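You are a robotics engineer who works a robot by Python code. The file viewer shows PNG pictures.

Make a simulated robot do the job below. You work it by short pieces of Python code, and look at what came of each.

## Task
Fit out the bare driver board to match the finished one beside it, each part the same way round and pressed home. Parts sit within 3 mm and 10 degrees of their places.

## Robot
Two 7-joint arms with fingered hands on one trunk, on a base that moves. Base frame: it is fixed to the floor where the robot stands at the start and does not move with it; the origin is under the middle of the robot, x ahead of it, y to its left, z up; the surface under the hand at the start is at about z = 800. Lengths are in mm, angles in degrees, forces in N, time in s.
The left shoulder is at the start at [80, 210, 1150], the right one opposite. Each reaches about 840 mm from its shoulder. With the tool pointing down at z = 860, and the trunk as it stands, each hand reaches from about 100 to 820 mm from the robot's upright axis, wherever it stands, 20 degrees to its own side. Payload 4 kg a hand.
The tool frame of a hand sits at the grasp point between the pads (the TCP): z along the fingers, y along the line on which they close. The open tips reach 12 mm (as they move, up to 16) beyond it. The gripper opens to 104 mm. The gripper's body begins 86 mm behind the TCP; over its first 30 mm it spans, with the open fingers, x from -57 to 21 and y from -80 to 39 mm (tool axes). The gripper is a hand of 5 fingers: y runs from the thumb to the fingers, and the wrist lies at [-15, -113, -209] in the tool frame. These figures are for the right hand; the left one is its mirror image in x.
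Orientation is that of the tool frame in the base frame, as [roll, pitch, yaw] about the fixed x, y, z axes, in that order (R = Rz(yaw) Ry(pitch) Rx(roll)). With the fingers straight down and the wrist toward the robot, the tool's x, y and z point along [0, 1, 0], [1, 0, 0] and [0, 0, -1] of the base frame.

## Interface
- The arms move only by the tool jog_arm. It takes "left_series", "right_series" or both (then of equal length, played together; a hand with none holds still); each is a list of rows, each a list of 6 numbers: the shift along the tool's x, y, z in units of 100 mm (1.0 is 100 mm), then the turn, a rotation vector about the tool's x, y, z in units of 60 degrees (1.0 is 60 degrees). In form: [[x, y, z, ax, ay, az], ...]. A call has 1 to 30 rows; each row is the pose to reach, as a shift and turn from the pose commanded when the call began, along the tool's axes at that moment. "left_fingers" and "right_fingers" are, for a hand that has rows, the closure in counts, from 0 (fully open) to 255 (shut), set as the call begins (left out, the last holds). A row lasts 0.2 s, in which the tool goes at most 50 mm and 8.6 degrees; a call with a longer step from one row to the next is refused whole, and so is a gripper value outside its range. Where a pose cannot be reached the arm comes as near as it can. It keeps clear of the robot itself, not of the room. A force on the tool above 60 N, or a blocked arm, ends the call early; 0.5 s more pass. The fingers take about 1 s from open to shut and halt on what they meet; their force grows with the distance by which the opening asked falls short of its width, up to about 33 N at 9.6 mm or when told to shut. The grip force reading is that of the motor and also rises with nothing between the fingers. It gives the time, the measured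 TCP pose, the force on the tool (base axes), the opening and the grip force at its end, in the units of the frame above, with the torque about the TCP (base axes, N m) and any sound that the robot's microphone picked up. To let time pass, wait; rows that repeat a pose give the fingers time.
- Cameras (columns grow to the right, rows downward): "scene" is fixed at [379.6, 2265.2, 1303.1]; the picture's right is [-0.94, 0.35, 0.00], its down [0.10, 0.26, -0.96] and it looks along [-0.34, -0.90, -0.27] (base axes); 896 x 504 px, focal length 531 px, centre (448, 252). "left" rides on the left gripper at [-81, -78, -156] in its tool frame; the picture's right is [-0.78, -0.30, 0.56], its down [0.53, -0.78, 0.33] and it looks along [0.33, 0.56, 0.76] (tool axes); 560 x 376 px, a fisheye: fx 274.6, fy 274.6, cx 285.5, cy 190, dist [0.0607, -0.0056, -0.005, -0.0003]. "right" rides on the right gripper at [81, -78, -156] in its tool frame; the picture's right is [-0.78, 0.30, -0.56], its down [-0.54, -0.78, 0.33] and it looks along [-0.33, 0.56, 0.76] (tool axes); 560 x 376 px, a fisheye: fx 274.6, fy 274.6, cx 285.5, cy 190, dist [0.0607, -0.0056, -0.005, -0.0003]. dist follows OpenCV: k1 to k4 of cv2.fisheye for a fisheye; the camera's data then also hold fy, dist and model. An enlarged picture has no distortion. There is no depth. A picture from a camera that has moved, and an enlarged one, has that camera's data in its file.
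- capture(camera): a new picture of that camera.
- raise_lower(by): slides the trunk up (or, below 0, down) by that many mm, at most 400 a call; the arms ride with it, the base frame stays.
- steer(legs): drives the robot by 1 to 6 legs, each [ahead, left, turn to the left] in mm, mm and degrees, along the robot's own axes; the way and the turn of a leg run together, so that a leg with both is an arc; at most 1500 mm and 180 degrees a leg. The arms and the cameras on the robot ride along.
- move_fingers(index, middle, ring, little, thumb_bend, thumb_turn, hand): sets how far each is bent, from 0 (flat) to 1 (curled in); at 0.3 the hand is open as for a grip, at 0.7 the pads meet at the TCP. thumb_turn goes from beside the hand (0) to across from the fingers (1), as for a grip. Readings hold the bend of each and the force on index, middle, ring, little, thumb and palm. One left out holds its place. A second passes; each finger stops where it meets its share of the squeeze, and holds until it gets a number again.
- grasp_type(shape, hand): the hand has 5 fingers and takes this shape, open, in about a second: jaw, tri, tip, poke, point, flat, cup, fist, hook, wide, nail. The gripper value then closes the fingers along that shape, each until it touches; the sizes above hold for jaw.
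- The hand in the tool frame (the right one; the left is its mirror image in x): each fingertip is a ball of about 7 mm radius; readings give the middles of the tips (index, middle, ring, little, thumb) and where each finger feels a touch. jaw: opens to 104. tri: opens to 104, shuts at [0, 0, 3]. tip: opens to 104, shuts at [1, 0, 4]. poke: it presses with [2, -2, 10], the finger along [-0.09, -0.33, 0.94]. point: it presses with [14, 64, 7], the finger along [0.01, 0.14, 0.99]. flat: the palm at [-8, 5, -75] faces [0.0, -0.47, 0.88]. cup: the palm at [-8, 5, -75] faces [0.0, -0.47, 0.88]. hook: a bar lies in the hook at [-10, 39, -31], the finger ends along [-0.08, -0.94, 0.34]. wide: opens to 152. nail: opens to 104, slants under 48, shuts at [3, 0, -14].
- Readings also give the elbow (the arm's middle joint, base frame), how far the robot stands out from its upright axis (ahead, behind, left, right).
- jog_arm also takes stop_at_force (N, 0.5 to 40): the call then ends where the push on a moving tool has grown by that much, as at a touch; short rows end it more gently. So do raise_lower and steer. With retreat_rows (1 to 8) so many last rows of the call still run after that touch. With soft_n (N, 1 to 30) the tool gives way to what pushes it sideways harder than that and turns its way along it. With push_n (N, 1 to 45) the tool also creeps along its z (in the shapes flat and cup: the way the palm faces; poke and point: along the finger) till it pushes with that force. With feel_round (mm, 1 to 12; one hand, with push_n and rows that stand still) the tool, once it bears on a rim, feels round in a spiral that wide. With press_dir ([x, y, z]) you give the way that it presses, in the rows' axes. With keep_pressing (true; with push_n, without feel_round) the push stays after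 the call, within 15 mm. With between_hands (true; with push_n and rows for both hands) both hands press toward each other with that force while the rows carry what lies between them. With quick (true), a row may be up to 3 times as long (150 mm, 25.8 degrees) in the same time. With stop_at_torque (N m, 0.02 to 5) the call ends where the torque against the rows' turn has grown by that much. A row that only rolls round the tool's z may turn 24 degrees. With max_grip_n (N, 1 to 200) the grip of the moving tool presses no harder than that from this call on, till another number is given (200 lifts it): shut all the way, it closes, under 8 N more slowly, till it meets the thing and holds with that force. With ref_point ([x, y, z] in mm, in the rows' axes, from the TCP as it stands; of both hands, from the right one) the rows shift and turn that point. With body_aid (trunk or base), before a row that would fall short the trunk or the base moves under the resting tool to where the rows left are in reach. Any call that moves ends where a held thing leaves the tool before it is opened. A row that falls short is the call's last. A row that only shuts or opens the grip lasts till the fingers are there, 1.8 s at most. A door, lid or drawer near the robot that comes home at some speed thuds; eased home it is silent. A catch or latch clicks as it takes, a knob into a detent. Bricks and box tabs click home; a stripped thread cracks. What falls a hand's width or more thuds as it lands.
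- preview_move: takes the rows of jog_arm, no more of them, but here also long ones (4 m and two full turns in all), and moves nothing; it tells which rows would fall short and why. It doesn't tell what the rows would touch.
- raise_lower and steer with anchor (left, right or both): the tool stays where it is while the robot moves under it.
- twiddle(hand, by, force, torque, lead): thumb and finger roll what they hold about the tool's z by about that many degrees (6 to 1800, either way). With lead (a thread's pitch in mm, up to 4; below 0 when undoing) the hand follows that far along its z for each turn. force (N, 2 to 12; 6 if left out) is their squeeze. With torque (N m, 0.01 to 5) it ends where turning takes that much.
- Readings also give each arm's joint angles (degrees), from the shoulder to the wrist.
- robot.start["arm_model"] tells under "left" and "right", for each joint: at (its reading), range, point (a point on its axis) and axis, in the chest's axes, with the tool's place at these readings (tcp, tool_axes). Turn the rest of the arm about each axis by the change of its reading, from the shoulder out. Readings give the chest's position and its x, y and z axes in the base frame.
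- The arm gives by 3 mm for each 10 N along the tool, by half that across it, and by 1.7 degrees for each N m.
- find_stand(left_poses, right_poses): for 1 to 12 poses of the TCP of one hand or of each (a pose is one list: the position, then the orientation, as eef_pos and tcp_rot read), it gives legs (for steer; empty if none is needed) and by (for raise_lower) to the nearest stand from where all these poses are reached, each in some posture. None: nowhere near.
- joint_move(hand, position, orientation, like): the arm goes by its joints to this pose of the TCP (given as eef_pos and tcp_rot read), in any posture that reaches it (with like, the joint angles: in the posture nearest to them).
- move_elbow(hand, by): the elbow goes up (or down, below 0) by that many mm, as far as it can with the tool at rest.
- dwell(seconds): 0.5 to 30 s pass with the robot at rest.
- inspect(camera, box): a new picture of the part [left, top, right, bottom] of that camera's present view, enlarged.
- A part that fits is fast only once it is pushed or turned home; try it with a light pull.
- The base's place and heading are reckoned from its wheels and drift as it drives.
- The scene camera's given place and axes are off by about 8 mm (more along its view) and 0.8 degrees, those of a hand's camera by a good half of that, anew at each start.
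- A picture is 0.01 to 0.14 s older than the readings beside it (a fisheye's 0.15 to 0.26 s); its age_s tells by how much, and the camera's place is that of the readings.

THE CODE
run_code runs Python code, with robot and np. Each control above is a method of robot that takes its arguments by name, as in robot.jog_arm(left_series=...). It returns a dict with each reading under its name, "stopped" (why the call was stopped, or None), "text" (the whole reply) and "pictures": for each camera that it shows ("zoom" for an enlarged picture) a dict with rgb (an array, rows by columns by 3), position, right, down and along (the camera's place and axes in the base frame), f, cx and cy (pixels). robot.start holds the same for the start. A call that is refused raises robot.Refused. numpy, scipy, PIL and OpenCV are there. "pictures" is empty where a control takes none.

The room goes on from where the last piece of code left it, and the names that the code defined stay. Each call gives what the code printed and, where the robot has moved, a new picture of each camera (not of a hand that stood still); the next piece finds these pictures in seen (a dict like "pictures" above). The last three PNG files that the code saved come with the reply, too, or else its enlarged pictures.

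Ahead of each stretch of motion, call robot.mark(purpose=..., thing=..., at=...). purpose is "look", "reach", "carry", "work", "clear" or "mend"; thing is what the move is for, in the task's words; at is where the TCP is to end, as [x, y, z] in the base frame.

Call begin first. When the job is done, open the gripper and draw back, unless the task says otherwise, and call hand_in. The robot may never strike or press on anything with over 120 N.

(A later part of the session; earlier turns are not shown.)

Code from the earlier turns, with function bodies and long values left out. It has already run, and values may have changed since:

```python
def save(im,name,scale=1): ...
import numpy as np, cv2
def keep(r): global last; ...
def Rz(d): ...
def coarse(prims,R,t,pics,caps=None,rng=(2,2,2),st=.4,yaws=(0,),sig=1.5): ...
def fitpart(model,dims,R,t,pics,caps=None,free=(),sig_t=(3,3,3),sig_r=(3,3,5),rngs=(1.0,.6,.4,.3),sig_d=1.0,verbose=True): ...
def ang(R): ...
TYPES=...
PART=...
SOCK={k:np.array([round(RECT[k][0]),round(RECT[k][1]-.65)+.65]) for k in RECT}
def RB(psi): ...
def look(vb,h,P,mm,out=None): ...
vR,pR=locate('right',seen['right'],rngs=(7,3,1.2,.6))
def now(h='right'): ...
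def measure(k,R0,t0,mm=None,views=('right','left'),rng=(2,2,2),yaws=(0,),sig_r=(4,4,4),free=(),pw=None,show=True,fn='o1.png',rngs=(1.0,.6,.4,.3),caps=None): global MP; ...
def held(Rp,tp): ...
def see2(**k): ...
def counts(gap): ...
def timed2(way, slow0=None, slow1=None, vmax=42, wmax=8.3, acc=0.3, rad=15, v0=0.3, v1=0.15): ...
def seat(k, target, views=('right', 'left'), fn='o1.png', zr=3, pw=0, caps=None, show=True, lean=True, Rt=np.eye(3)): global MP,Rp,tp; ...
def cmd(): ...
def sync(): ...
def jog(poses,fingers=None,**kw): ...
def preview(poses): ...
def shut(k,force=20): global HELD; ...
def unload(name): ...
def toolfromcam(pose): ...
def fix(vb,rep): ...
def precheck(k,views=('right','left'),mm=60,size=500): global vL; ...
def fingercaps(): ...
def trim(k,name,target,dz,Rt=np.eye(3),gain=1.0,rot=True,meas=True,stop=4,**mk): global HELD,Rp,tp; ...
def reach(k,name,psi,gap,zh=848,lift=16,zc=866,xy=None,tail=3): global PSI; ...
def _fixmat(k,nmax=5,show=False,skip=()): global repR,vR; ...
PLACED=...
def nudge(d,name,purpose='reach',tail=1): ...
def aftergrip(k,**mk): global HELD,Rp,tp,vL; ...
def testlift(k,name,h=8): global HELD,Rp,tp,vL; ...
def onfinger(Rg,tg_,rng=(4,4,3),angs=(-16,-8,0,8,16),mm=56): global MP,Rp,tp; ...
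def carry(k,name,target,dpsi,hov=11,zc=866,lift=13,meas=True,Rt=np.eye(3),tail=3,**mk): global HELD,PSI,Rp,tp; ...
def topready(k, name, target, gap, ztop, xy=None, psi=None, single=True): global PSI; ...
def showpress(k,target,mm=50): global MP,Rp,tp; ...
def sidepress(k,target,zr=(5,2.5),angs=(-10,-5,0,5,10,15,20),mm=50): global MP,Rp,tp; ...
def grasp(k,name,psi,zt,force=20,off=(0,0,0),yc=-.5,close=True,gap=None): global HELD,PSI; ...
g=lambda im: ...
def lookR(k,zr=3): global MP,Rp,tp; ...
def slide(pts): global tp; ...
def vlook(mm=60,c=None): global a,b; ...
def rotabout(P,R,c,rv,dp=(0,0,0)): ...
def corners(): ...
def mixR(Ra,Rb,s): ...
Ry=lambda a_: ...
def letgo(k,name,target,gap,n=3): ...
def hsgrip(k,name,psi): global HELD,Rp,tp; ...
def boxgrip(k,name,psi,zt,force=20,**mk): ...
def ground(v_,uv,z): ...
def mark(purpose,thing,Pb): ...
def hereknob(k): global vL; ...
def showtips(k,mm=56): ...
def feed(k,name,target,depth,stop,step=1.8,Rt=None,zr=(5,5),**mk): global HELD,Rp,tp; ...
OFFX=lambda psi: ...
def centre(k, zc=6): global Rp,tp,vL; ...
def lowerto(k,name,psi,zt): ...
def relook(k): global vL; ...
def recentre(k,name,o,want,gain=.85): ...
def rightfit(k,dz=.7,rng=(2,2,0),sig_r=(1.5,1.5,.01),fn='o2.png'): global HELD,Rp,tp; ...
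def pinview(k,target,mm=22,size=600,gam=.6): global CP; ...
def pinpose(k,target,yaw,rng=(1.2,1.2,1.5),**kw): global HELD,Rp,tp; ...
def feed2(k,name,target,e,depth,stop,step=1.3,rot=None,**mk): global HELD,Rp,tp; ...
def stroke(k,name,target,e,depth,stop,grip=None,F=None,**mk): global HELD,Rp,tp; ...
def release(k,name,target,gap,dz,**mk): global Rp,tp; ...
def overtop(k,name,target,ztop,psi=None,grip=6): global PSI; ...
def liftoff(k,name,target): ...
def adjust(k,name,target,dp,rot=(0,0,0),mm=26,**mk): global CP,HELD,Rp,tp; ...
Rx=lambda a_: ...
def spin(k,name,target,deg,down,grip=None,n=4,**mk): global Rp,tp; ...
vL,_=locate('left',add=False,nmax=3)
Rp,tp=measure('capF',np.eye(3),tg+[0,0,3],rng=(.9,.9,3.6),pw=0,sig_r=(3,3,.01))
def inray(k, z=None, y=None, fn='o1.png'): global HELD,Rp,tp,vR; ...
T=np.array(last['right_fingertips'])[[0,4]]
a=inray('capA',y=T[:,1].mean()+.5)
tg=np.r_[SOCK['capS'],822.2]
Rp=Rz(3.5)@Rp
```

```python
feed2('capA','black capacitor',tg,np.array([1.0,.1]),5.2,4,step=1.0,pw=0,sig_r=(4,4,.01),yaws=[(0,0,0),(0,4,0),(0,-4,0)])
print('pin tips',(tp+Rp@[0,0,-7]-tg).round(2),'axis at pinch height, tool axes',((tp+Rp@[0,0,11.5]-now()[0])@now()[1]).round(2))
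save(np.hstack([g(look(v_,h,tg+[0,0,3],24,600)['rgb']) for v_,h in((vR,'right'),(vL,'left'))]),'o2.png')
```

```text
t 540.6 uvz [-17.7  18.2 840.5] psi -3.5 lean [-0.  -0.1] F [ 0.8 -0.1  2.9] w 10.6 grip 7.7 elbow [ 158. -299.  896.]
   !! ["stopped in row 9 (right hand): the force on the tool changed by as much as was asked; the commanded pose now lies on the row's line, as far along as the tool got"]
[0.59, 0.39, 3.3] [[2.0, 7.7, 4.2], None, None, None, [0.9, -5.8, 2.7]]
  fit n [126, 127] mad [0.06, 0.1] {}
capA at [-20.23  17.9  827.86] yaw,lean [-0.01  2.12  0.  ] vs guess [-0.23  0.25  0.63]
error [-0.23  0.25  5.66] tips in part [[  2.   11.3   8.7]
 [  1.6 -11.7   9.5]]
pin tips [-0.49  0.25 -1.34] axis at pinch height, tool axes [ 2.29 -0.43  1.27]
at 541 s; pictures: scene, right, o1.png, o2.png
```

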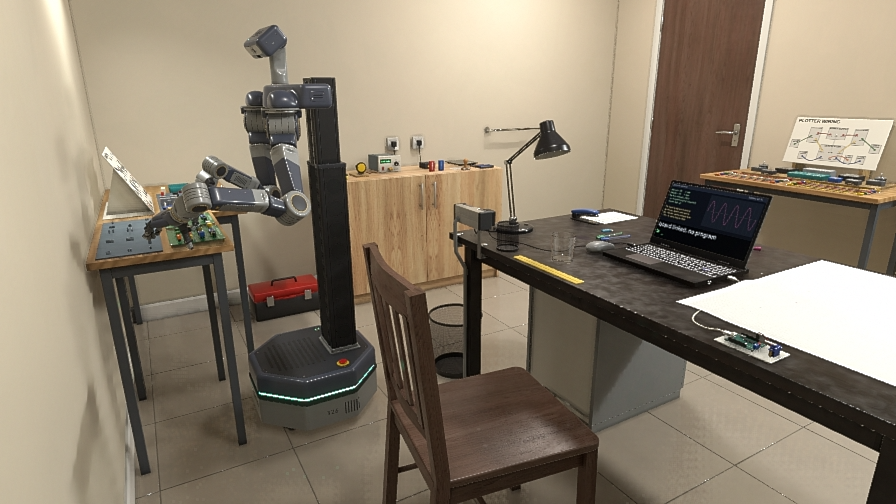

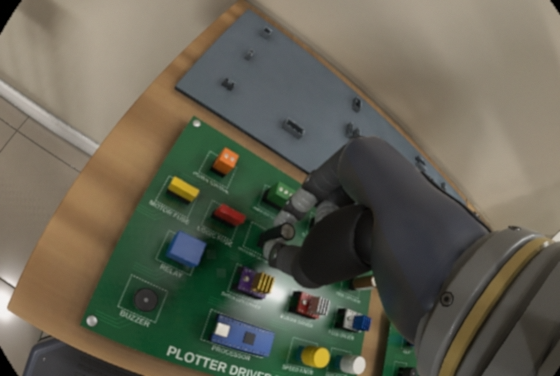

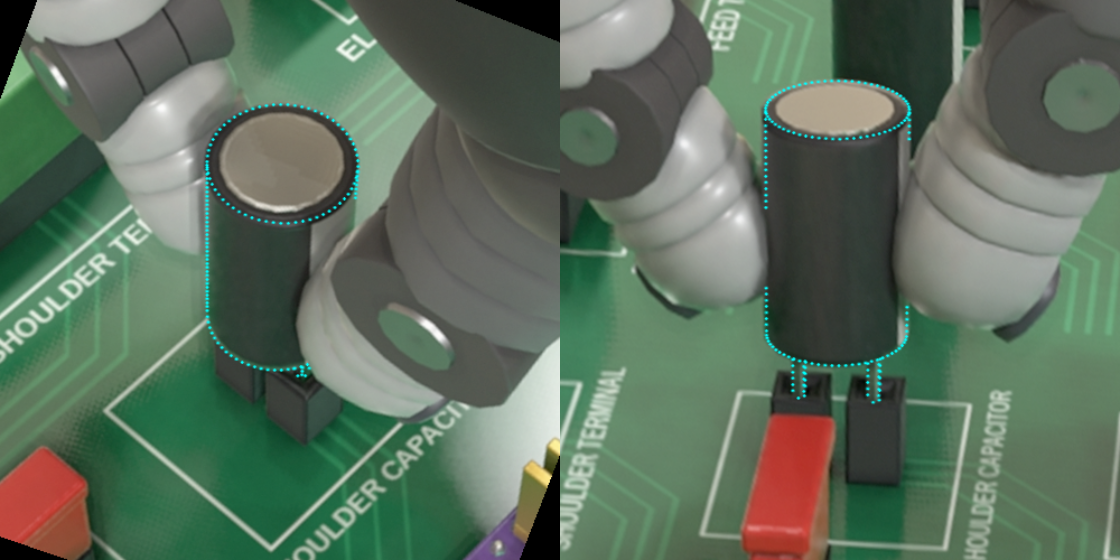

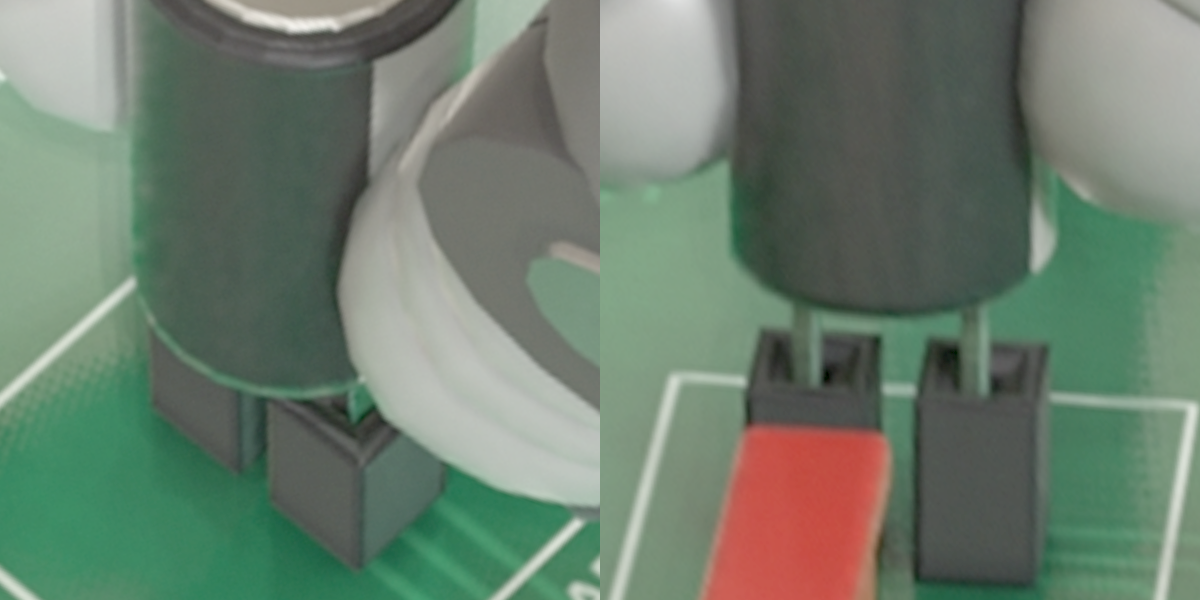

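```python
stroke('capA','black capacitor',tg,np.array([-.6,-.2]),8.6,9,grip=10,F=5,pw=0,sig_r=(4,4,.01),yaws=[(0,0,0),(0,4,0),(0,-4,0)])
print('axis at pinch height, tool axes',((tp+Rp@[0,0,9]-now()[0])@now()[1]).round(2),last['right_fingertips'][0],last['right_fingertips'][4])
save(np.hstack([g(look(v_,h,tg+[0,0,3],24,600)['rgb']) for v_,h in((vR,'right'),(vL,'left'))]),'o2.png')
```

```text
t 543.0 uvz [-16.8  18.1 834.7] psi -3.3 lean [0.1 0.2] F [0.3 0.1 5.8] w 11.1 grip 9.8 elbow [ 159. -297.  898.]
   !! ['heard: snap']
[-0.52, 0.13, 6.26] [[1.8, 6.0, 3.7], None, None, None, [2.1, -6.1, 3.4]]
  fit n [123, 121] mad [0.05, 0.09] {}
capA at [-20.39  17.85 823.64] yaw,lean [ 0.11  0.92 -0.32] vs guess [-0.39  0.2  -0.1 ]
error [-0.39  0.2   1.44] tips in part [[  1.8  11.1   8.6]
 [  2.4 -10.6   9.2]]
axis at pinch height, tool axes [ 2.66 -0.56  2.66] [1.5, 10.6, 3.0] [-0.4, -11.0, 2.5]
at 543 s; pictures: scene, right, o1.png, o2.png
```

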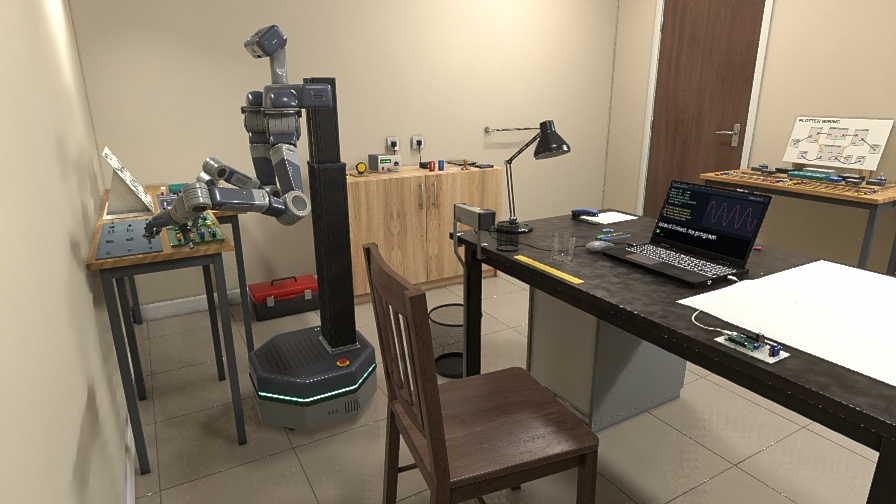

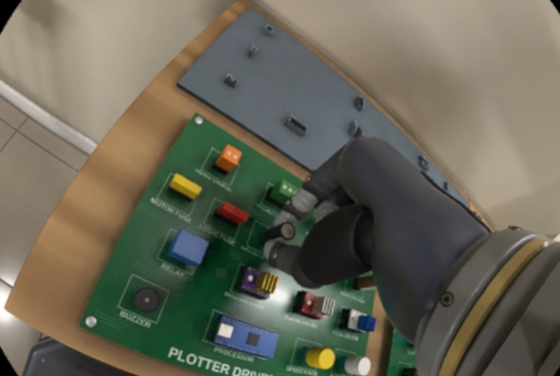

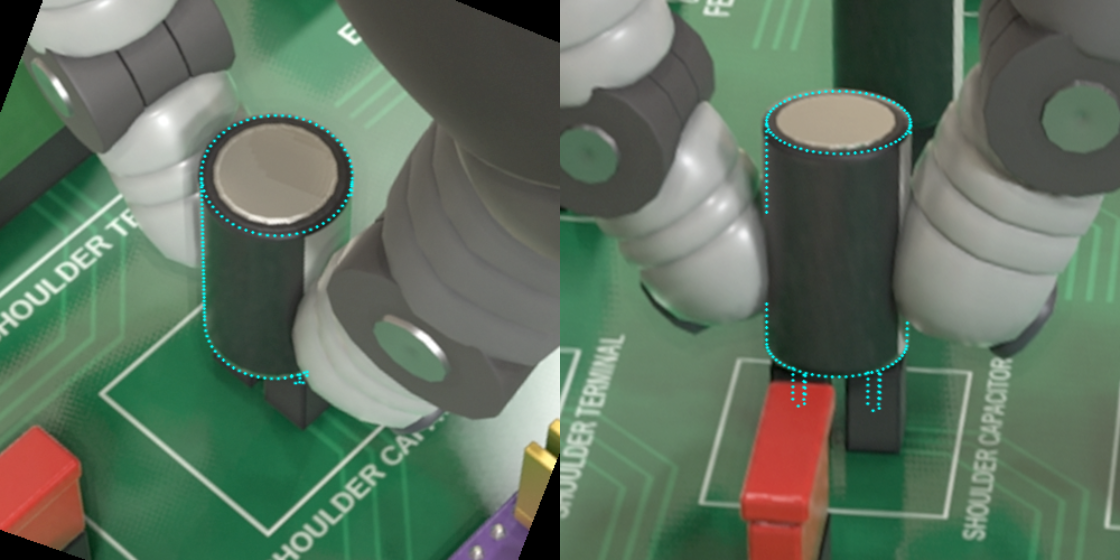

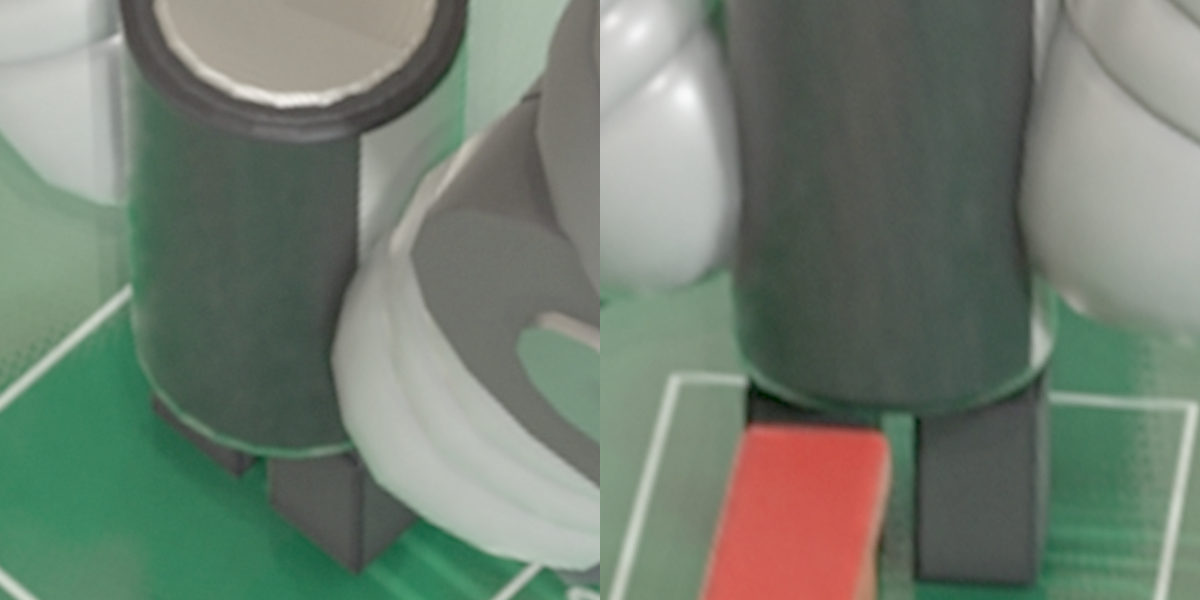

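```python
stroke('capA','black capacitor',tg,np.array([-.4,-.1]),3.8,6,F=3,pw=0,sig_r=(4,4,.01),yaws=[(0,0,0),(0,3,0),(0,-3,0)])
print('axis at pinch height, tool axes',((tp+Rp@[0,0,9]-now()[0])@now()[1]).round(2),last['right_fingertips'][0],last['right_fingertips'][4])
save(np.hstack([g(look(v_,h,tg+[0,0,3],24,600)['rgb']) for v_,h in((vR,'right'),(vL,'left'))]),'o2.png')
```

```text
t 544.5 uvz [-18.8  17.9 833.2] psi -3.6 lean [-0.3  0.3] F [0.7 2.  9.3] w 11.2 grip 9.7 elbow [ 160. -298.  895.]
[2.19, -0.23, 9.0] [[2.3, 7.3, 3.0], None, None, None, [2.2, -6.1, 1.9]]
  fit n [124, 120] mad [0.06, 0.1] {}
capA at [-20.46  17.69 822.36] yaw,lean [0.05 1.51 0.05] vs guess [-0.46  0.04 -0.65]
error [-0.46  0.04  0.16] tips in part [[  1.8  10.4   8.2]
 [  1.5 -11.5   8.9]]
axis at pinch height, tool axes [2.66 0.07 2.11] [1.5, 10.6, 3.0] [0.5, -11.3, 2.2]
at 545 s; pictures: scene, o1.png, o2.png
```

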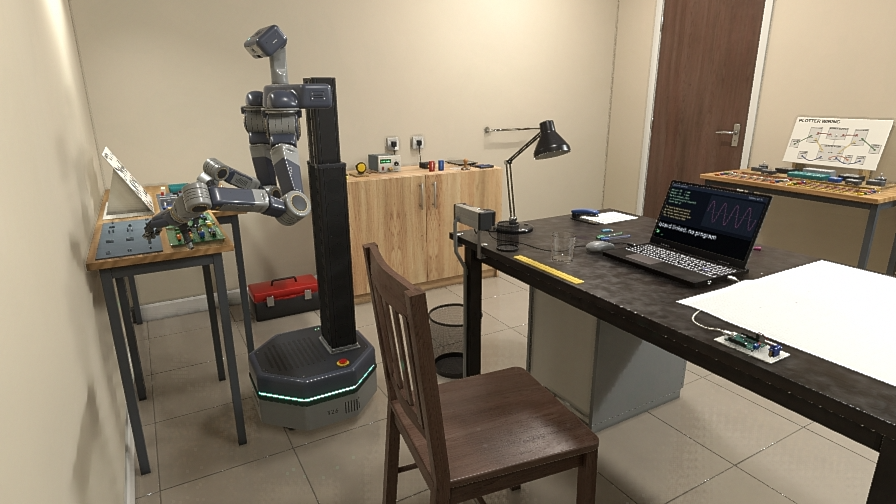

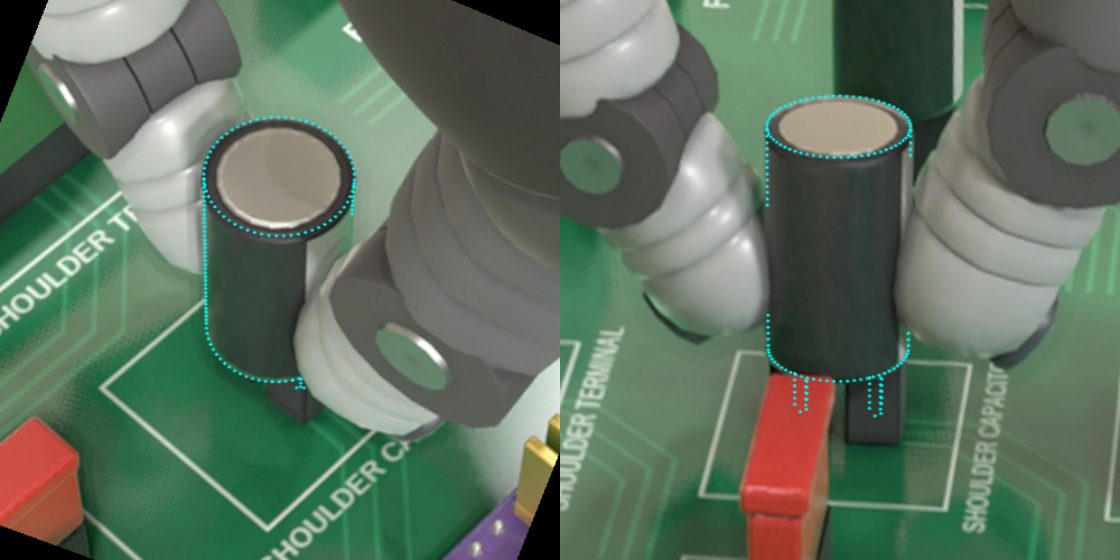

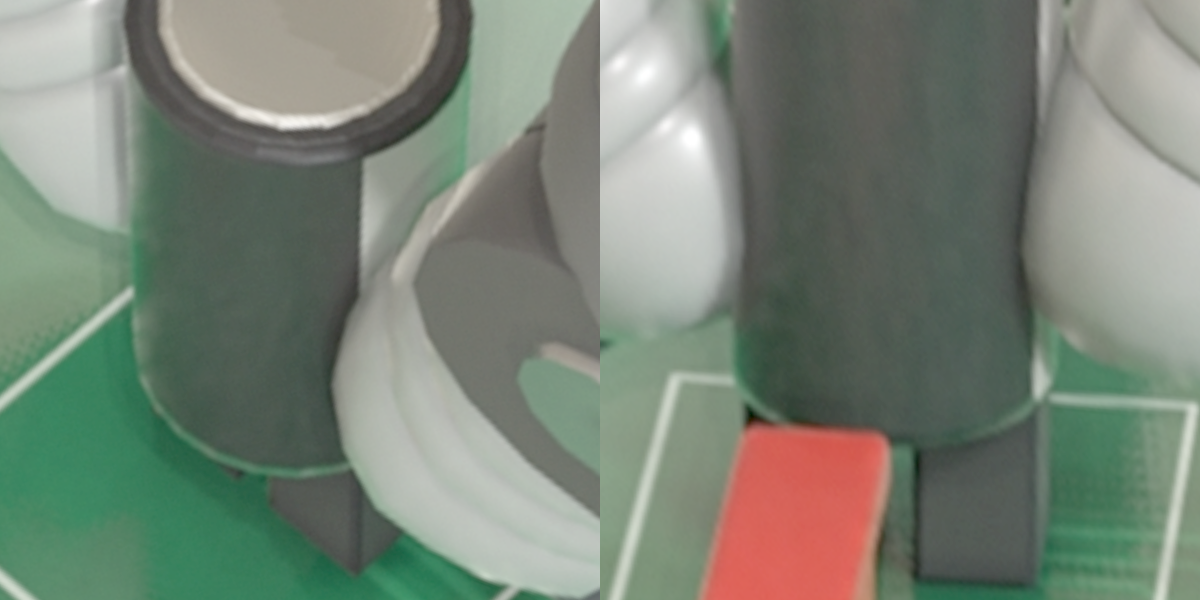

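```python
PLACED['capA']=(np.eye(3),tg.copy());sync();P,R=cmd();Pf=np.array([135.,-25,955]);mark('clear','black capacitor',Pf)
jog([(P+[0,0,.3],R),(P+[0,0,.8],R),(P+[0,0,1.2],R)],counts(18))
P,R=cmd();ps=timed2([(P,R),(P+[0,0,40],R,15),(Pf,RB(0))],slow0=(10,7),vmax=36)
i=next(j for j,p_ in enumerate(ps) if p_[0][2]>P[2]+36)+1
if 'pop' not in last['text'] and preview(ps):
    jog(ps[:i]);jog(ps[i:]+[ps[-1]],0);PSI=0
```

```text
t 547.3 uvz [-17.3  16.2 829.5] psi -3.5 lean [-0.2 -0.1] F [ 0.3 -0.1 -0.1] w 17.2 grip 0.1 elbow [ 161. -302.  895.]
   !! ['heard: pop']
at 547 s; pictures: scene, right
```

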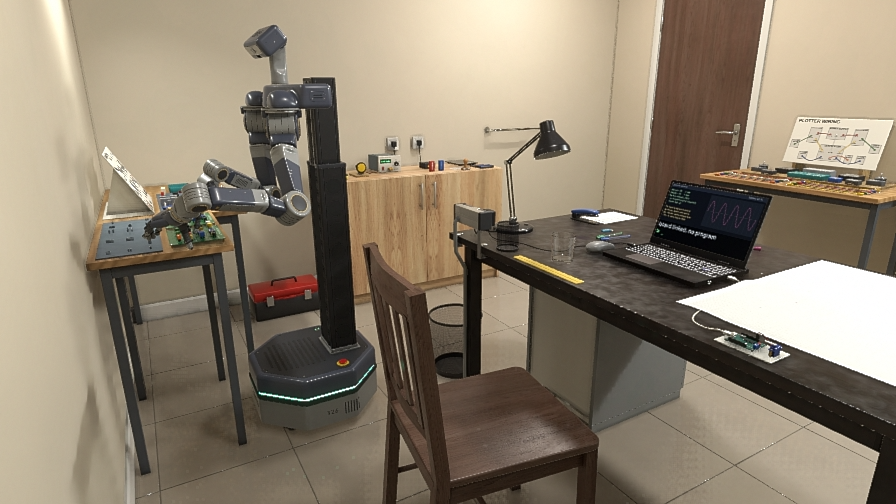

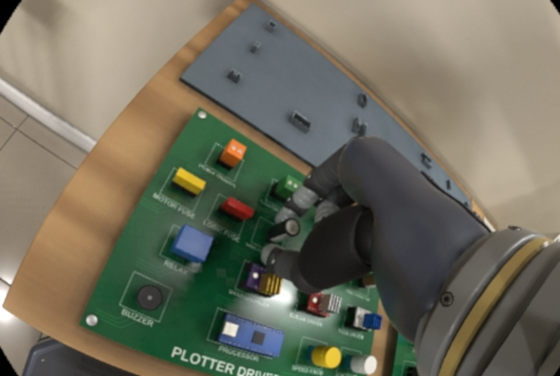

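```python
see2(left=True);sync();seat('capA',tg);P,R=now();print('axis in tool',((tp+Rp@[0,0,11]-P)@R).round(2),P.round(1),last['right_fingertips'][0],last['right_fingertips'][4],last['right_finger forces'])
Rp,tp=measure('capA',np.eye(3),tg,rng=(.9,.9,1.2),pw=0,sig_r=(3,3,.01),show=False);print('axis in tool',((tp+Rp@[0,0,11]-P)@R).round(2))
save(np.hstack([g(look(v_,h,tg+[0,0,8],44,600)['rgb']) for v_,h in((vR,'right'),(vL,'left'))]),'o2.png')
```

```text
fit n [166, 152] mad [0.07, 0.1] {}
SEAT capA error [-0.12  0.11  0.09] yaw,lean [-0.  -0.5 -0.1]
axis in tool [ 2.54  1.1  -4.05] [-17.7  16.5 829.2] [1.4, 13.4, 3.6] [-0.2, -16.5, 3.5] [0.4, 0.1, 0.0, 0.1, 0.0, 0.1]
  fit n [167, 146] mad [0.09, 0.11] {}
capA at [-20.39  17.71 822.33] yaw,lean [-0.    0.87  0.21] vs guess [-0.39  0.06  0.13]
axis in tool [ 2.55  1.11 -4.08]
at 547 s; pictures: o1.png, o2.png
```

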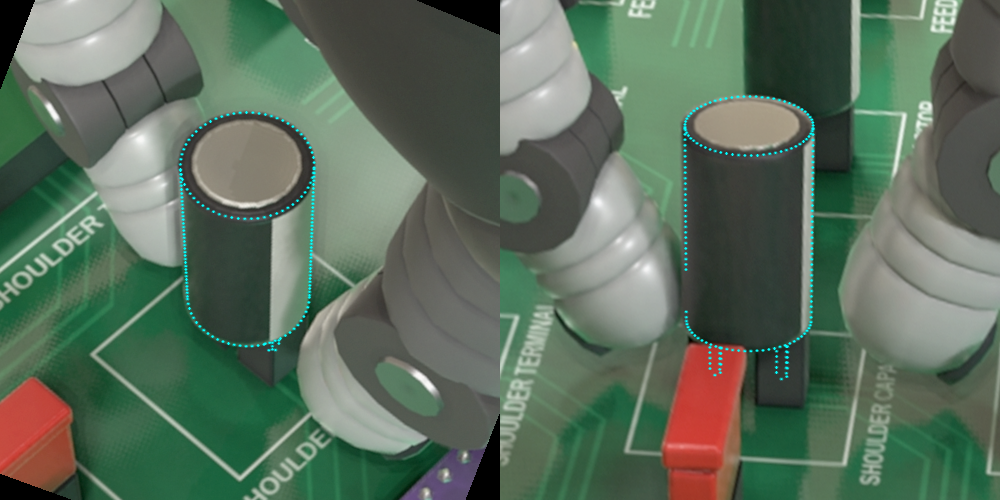

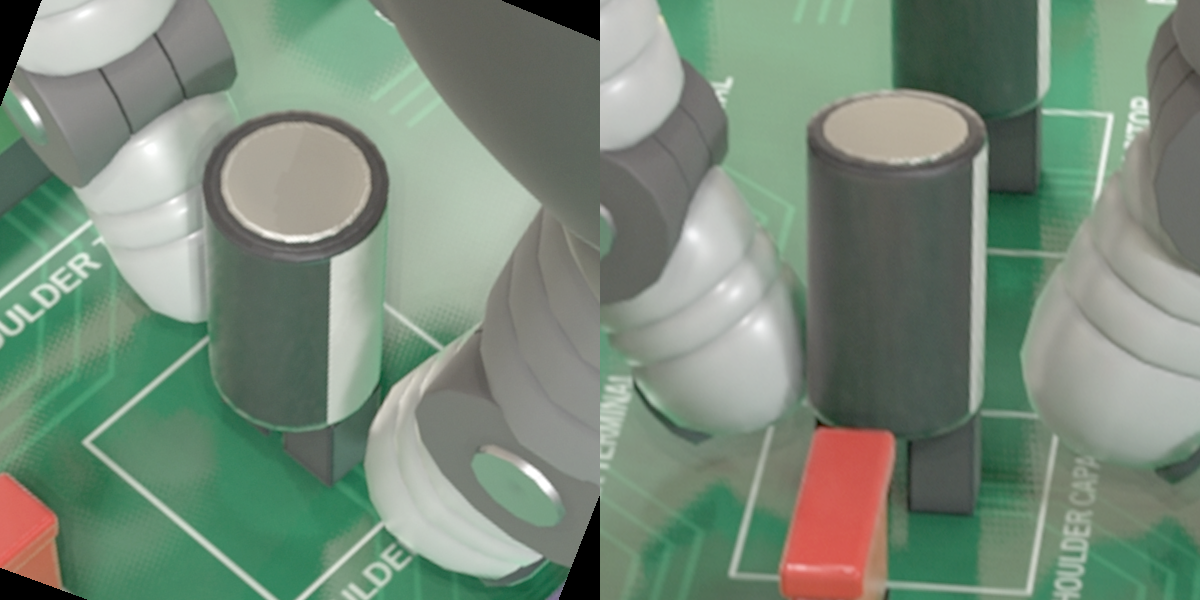

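```python
MEND=True
P,R=cmd();P1=P+R@np.array([1.55,1.7,0])+[0,0,6];mark('reach','black capacitor',P1)
jog([(P+(P1-P)*[.8,.8,.2],R),(P+(P1-P)*[1,1,.6],R),(P1,R),(P1,R),(P1,R)])
see2(left=True);sync();P,R=now();Rp,tp=measure('capA',np.eye(3),tg,rng=(.9,.9,1.2),pw=0,sig_r=(3,3,.01));print('axis in tool',((tp+Rp@[0,0,10]-P)@R).round(2),last['right_fingertips'][0],last['right_fingertips'][4])
```

```text
t 548.7 uvz [-20.2  17.3 833.2] psi -3.5 lean [-0.   0.1] F [-0.1  1.   0.5] w 19.1 grip 0.1 elbow [ 160. -297.  894.]
  fit n [154, 126] mad [0.07, 0.08] {}
capA at [-20.41  17.76 822.39] yaw,lean [ 0.    0.55 -0.25] vs guess [-0.41  0.11  0.19]
axis in tool [ 0.67 -0.27  1.72] [-0.2, 16.9, 3.5] [-0.2, -16.8, 2.2]
at 549 s; pictures: scene, right, o1.png
```

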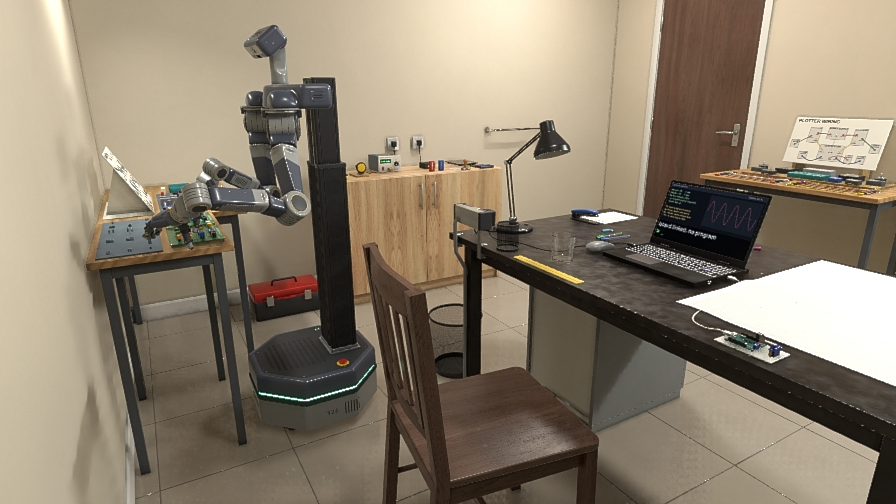

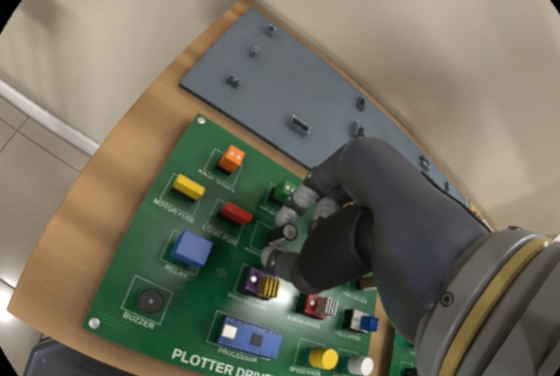

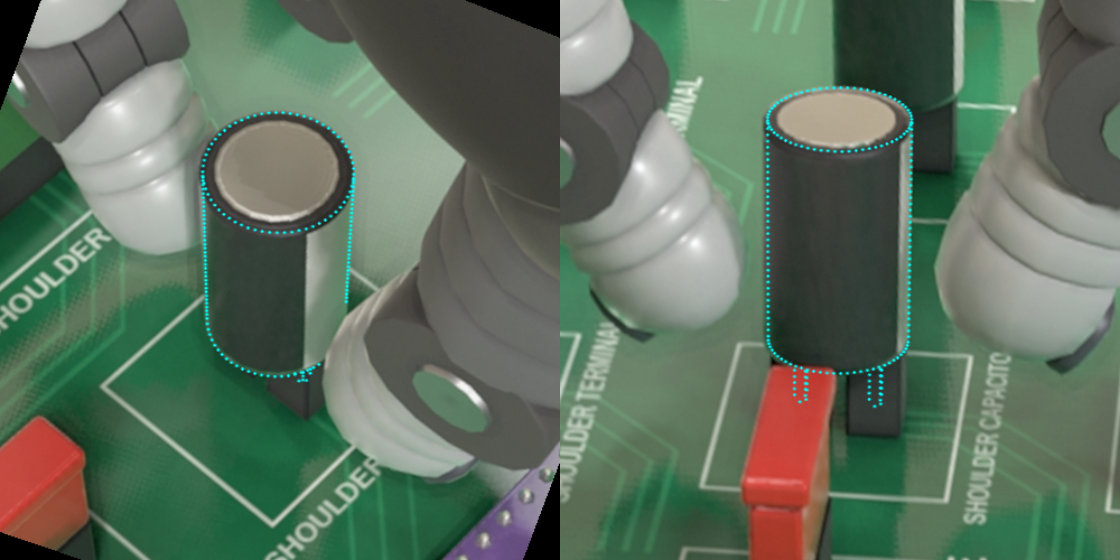

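```python
mark('work','black capacitor',cmd()[0]);shut('capA',8)
see2(left=True);Rp,tp=measure('capA',np.eye(3),tg,rng=(.9,.9,1),pw=0,sig_r=(3,3,.01));z0=tp[2];h0=now()[0][2];print('axis',((tp+Rp@[0,0,9]-now()[0])@now()[1]).round(2))
sync();HELD=held(Rp,tp);P,R=cmd();mark('work','black capacitor',P+[0,0,2])
r=jog([(P+[0,0,z],R) for z in (.5,1,1.5,2,2.5,2.5,2.5)],stop_at_force=2.5);print(last.get('right_mean force'))
keep(robot.dwell(seconds=.5));print('mean',last.get('right_mean force'),last['right_force'],[l for l in last['text'].split('\n') if 'heard' in l])
see2(left=True);Rp,tp=measure('capA',np.eye(3),tg+[0,0,1.2],rng=(.9,.9,2.1),pw=0,sig_r=(3,3,.01));print('rose',tp[2]-z0,'hand rose',now()[0][2]-h0)
```

```text
t 549.6 uvz [-19.5  18.2 833.8] psi -3.5 lean [-0.1 -0.1] F [-0.3 -0.1 -1.1] w 12.0 grip 8.5 elbow [ 160. -297.  894.]
touch [[1.0, 8.2, 4.7], None, None, None, [0.2, -6.3, 2.0]] tips [0.5, 11.3, 4.9] [-0.2, -12.2, 2.4]
  fit n [123, 127] mad [0.08, 0.13] {}
capA at [-20.47  17.84 822.39] yaw,lean [-0.   1.4  0.2] vs guess [-0.47  0.19  0.19]
axis [ 0.59 -0.41  2.8 ]
t 551.0 uvz [-18.6  17.9 835.7] psi -3.5 lean [-0.1  0.2] F [-0.5  0.1 -0.1] w 10.1 grip 5.6 elbow [ 162. -296.  896.]
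   !! ["stopped in row 5 (right hand): the force on the tool changed by as much as was asked; the commanded pose now lies on the row's line, as far along as the tool got"]
None
mean [-0.2, 0.6, 0.18] [-0.3, -0.2, -0.5] []
  fit n [120, 122] mad [0.08, 0.14] {}
capA at [-20.39  17.89 822.38] yaw,lean [-0.    2.06  0.05] vs guess [-0.39  0.24 -1.02]
rose -0.009110647281431739 hand rose 0.47424776156958615
at 552 s; pictures: scene, right, o1.png
```

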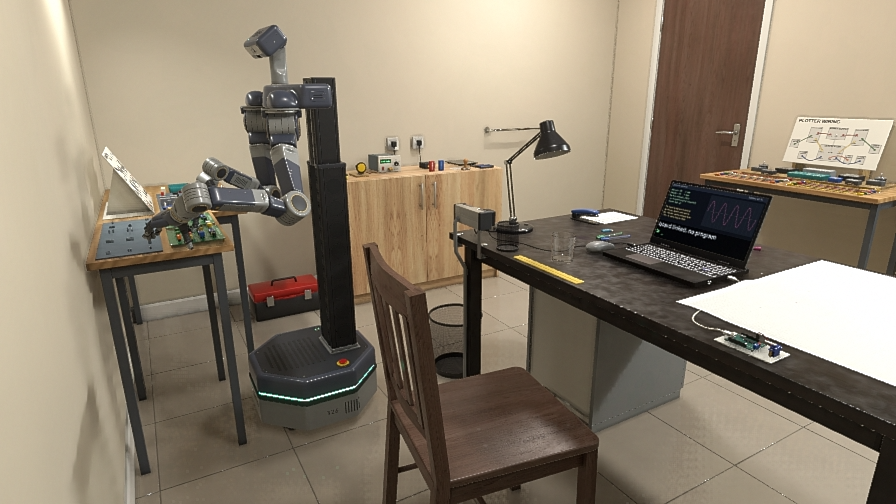

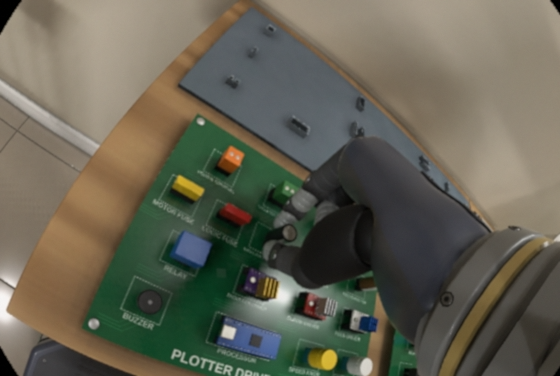

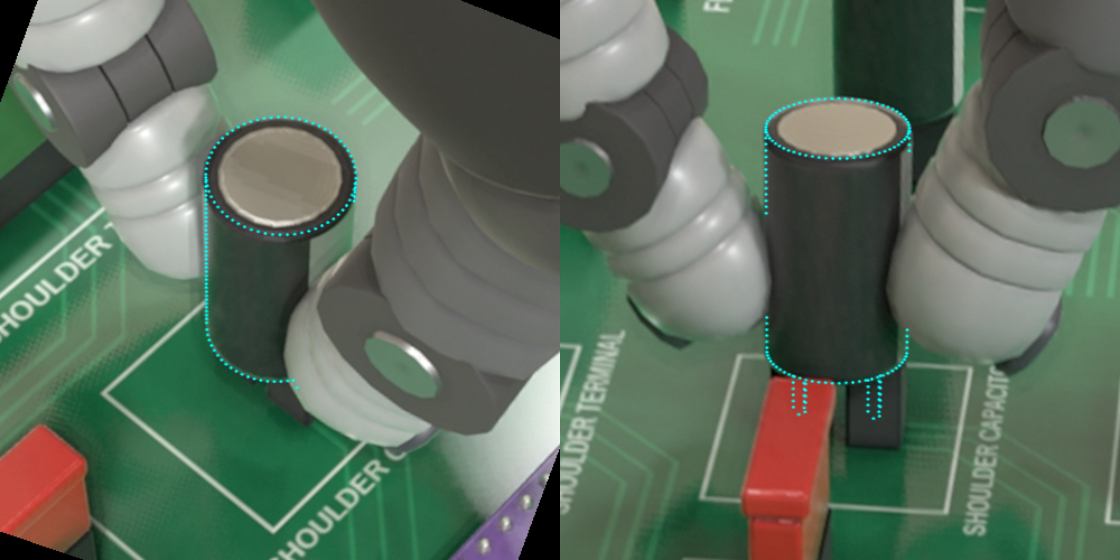

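```python
MEND=False
sync();P,R=cmd();Pf=np.array([135.,-25,955]);mark('clear','black capacitor',Pf)
jog([(P,R)]*3,counts(20))
P,R=cmd();ps=timed2([(P,R),(P+[0,0,40],R,15),(Pf,RB(0))],slow0=(10,7),vmax=36)
i=next(j for j,p_ in enumerate(ps) if p_[0][2]>P[2]+34)+1
if 'pop' not in last['text'] and preview(ps):
    jog(ps[:i]);jog(ps[i:]+[ps[-1]],0);PSI=0
```

```text
t 553.3 uvz [-19.3  18.6 835.1] psi -3.5 lean [-0.1 -0.1] F [0.1 0.5 0. ] w 18.1 grip 0.0 elbow [ 162. -296.  896.]
t 554.6 uvz [  2.5  13.4 885.9] psi -3.0 lean [-0.1  0.1] F [-0.  -0.1 -0. ] w 18.1 grip 0.1 elbow [ 139. -290.  901.]
t 556.2 uvz [135.8 -25.7 955. ] psi 0.2 lean [ 0.2 -0.1] F [-1.2 -0.1  1. ] w 98.2 grip 0.0 elbow [ 157. -280.  896.]
at 556 s; pictures: scene, right
```

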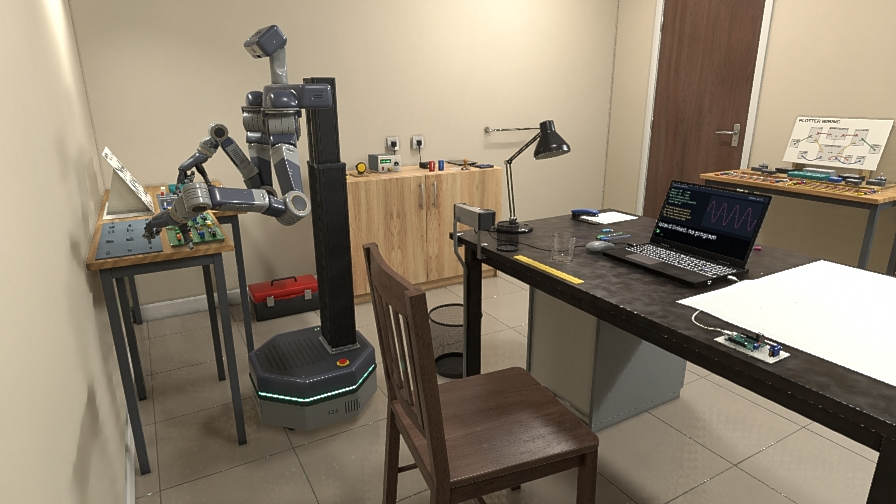

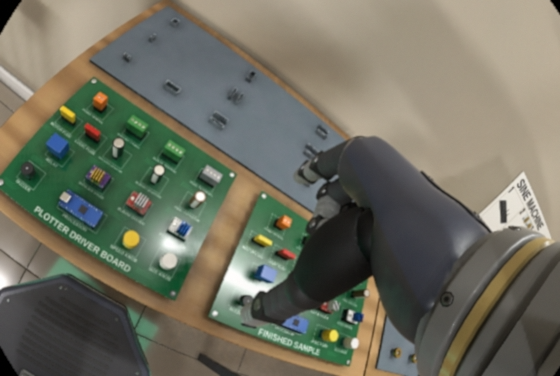

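```python
see2(left=True)
a_=look(vR,'right',np.array([0,-5,822.]),270,1100)['rgb'];b_=look(vR,'right',np.array([270,-5,822.]),270,1100)['rgb']
save(a_,'o1.png');save(b_,'o2.png')
print(SOCK);print({k_:(ang(v_[0]).round(0),v_[1].round(1)) for k_,v_ in PLACED.items()})
```

```text
{'power': array([-75.  ,  54.65]), 'termS': array([-20.  ,  54.65]), 'termE': array([32.  , 54.65]), 'termF': array([84.  , 54.65]), 'fuseY': array([-93.  ,  17.65]), 'fuseR': array([-56.  ,  17.65]), 'capS': array([-20.  ,  17.65]), 'capE': array([32.  , 17.65]), 'capF': array([84.  , 17.65]), 'relay': array([-75.  , -18.35]), 'drvS': array([-20.  , -18.35]), 'drvE': array([ 32.  , -18.35]), 'drvF': array([ 84.  , -18.35]), 'buz': array([-85.  , -56.35]), 'proc': array([-15.  , -56.35]), 'knobY': array([ 45.  , -56.35]), 'knobW': array([ 88.  , -56.35])}
{'termA': (array([0., 0., 0.]), array([ 32. ,  54.6, 822.2])), 'termB': (array([0., 0., 0.]), array([-20. ,  54.6, 822.2])), 'termF': (array([0., 0., 0.]), array([ 84. ,  54.6, 822.2])), 'power': (array([0., 0., 0.]), array([-75. ,  54.6, 822.2])), 'proc': (array([0., 0., 0.]), array([-15. , -56.4, 822.2])), 'drvW': (array([0., 0., 0.]), array([ 84. , -18.4, 822.3])), 'drvR': (array([0., 0., 0.]), array([ 32. , -18.4, 822.3])), 'drvP': (array([0., 0., 0.]), array([-20. , -18.4, 822.3])), 'hsG': (array([0., 0., 0.]), array([-18. , -18.4, 827.4])), 'hsS': (array([0., 0., 0.]), array([ 34. , -18.4, 827.4])), 'hsB': (array([0., 0., 0.]), array([ 86. , -18.4, 827.4])), 'knobW': (array([0., 0., 0.]), array([ 88. , -56.4, 822.2])), 'knobY': (array([0., 0., 0.]), array([ 45. , -56.4, 822.2])), 'buz': (array([0., 0., 0.]), array([-85. , -56.4, 822.2])), 'fuseR': (array([0., 0., 0.]), array([-56. ,  17.6, 822.2])), 'fuseY': (array([0., 0., 0.]), array([-93.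 ,  17.6, 822.2])), 'relay': (array([0., 0., 0.]), array([-75. , -18.4, 822.2])), 'capF': (array([0., 0., 0.]), array([ 84. ,  17.6, 822.2])), 'capB': (array([0., 0., 0.]), array([ 32. ,  17.6, 822.2])), 'capA': (array([0., 0., 0.]), array([-20. ,  17.6, 822.2]))}
at 556 s; pictures: o1.png, o2.png
```

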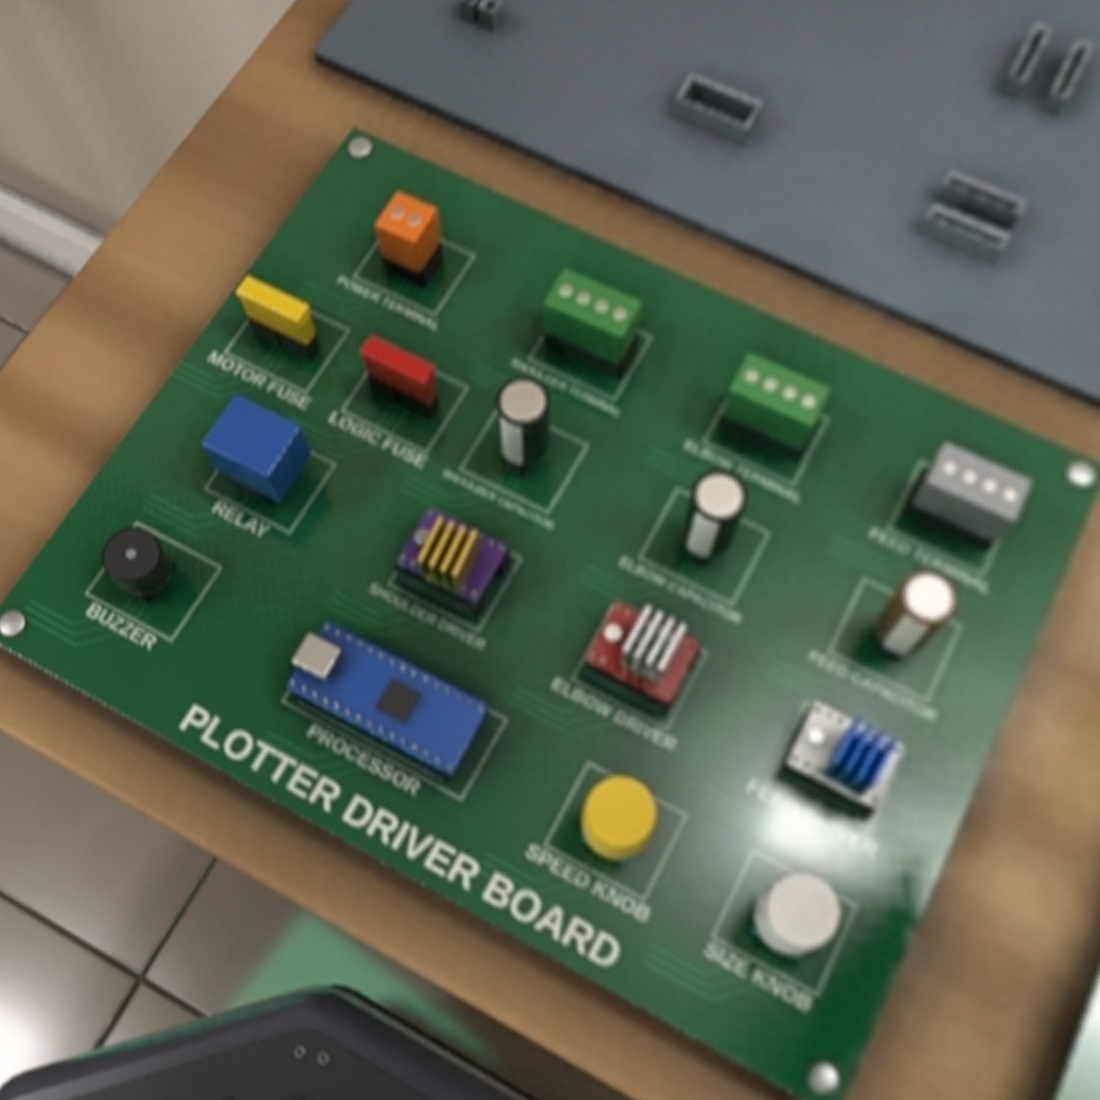

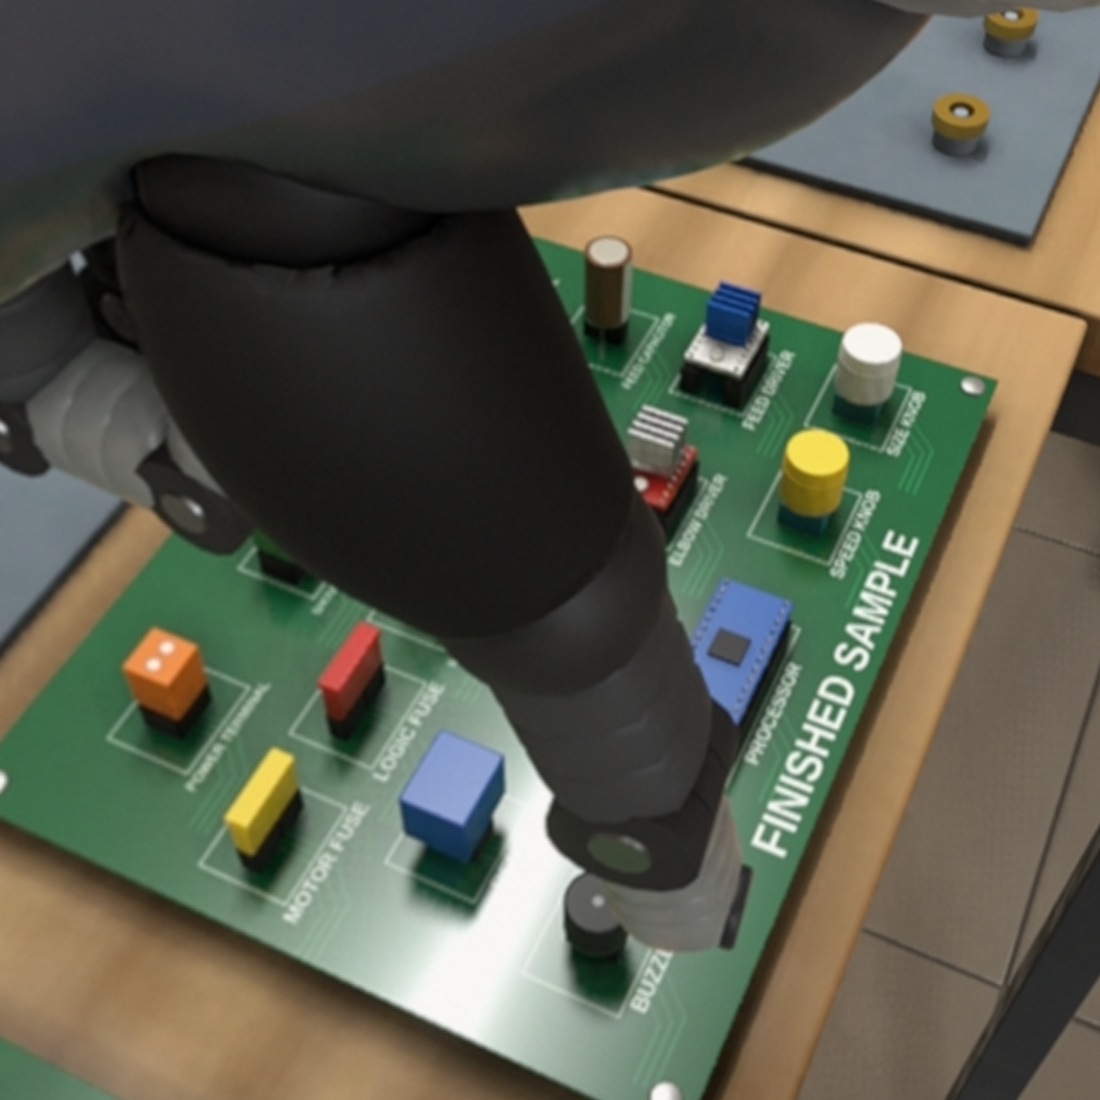

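```python
rowsR=[];rowsL=[];rowsS=[]
import io,contextlib
for k_,(R0,t0) in PLACED.items():
    ty=PART[k_][0];mod,d=TYPES[ty];d=dict(d)
    if 'pw' in d: d['pw']=0
    mm=64 if ty=='proc' else 44
    ps_=[look(v_,h,t0+[0,0,d['h']/2-1],mm,mm*10) for v_,h in((vR,'right'),(vL,'left'))]
    with contextlib.redirect_stdout(io.StringIO()):
        R_,t_=coarse(mod(d),np.eye(3),t0,ps_,[],rng=(.9,.9,1.5));R_,t_,_=fitpart(mod,d,R_,t_,ps_,[],sig_t=(1,1,2),sig_r=(2,2,2 if ty not in('cap','buz','knob') else .01))
    print(f'{k_:6s}',(t_-t0).round(1),ang(R_).round(1))
    rowsR.append(cv2.resize(ps_[0]['rgb'],(240,240),interpolation=cv2.INTER_AREA));rowsL.append(cv2.resize(ps_[1]['rgb'],(240,240),interpolation=cv2.INTER_AREA))
    rowsS.append(cv2.resize(look(vL,'left',t0+[270,0,d['h']/2-1],mm,mm*10)['rgb'],(240,240),interpolation=cv2.INTER_AREA))
for j,fn in enumerate(('o1.png','o2.png','o3.png')):
    s_=slice(j*7,min(20,j*7+7));save(g(np.vstack([np.hstack(r_[s_]) for r_ in (rowsR,rowsL,rowsS)])),fn)
```

```text
termA  [ 0.   0.2 -0.1] [ 0.6 -0.4 -0.7]
termB  [-0.1  0.2 -0. ] [ 1.7 -0.1 -0.2]
termF  [0.2 0.1 0.1] [ 0.8  0.4 -1.4]
power  [-0.1  0.2 -0.1] [ 1.9 -0.  -0.6]
proc   [-0.1  0.1  0. ] [ 0.5 -0.4  0.4]
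drvW   [-0.5  0.  -0.3] [0.1 0.6 0.6]
drvR   [-0.1  0.  -0.1] [-0.6 -0.2 -0.1]
drvP   [ 0.3  0.  -0.4] [-0.1 -1.5  0.5]
hsG    [-0.2 -1.3 -0.2] [ 3.9 -1.3  0.8]
hsS    [-1.  -0.1  0.5] [-0.2  4.4 -0.2]
hsB    [-0.3 -1.5 -0.7] [-3.4  1.1  0.6]
knobW  [-0.1  0.1  0.4] [-0.  -0.4 -0.4]
knobY  [-0.1  0.1  0.3] [-0.  -0.3 -0.4]
buz    [ 0.3 -0.1 -0.1] [-0.  -0.3 -1. ]
fuseR  [ 0.3  0.  -0.1] [-0.2 -0.3  0.7]
fuseY  [ 0.2  0.  -0.1] [-0.2 -0.2  0.9]
relay  [ 0.2 -0.   0.1] [0.5 0.2 0.1]
capF   [-0.1 -0.4  0. ] [ 0.  -0.5  0.4]
capB   [-0.1 -0.3  0.1] [ 0.  -0.3  1. ]
capA   [-0.   0.1  0.2] [ 0.   0.5 -0.1]
at 556 s; pictures: o1.png, o2.png, o3.png
```

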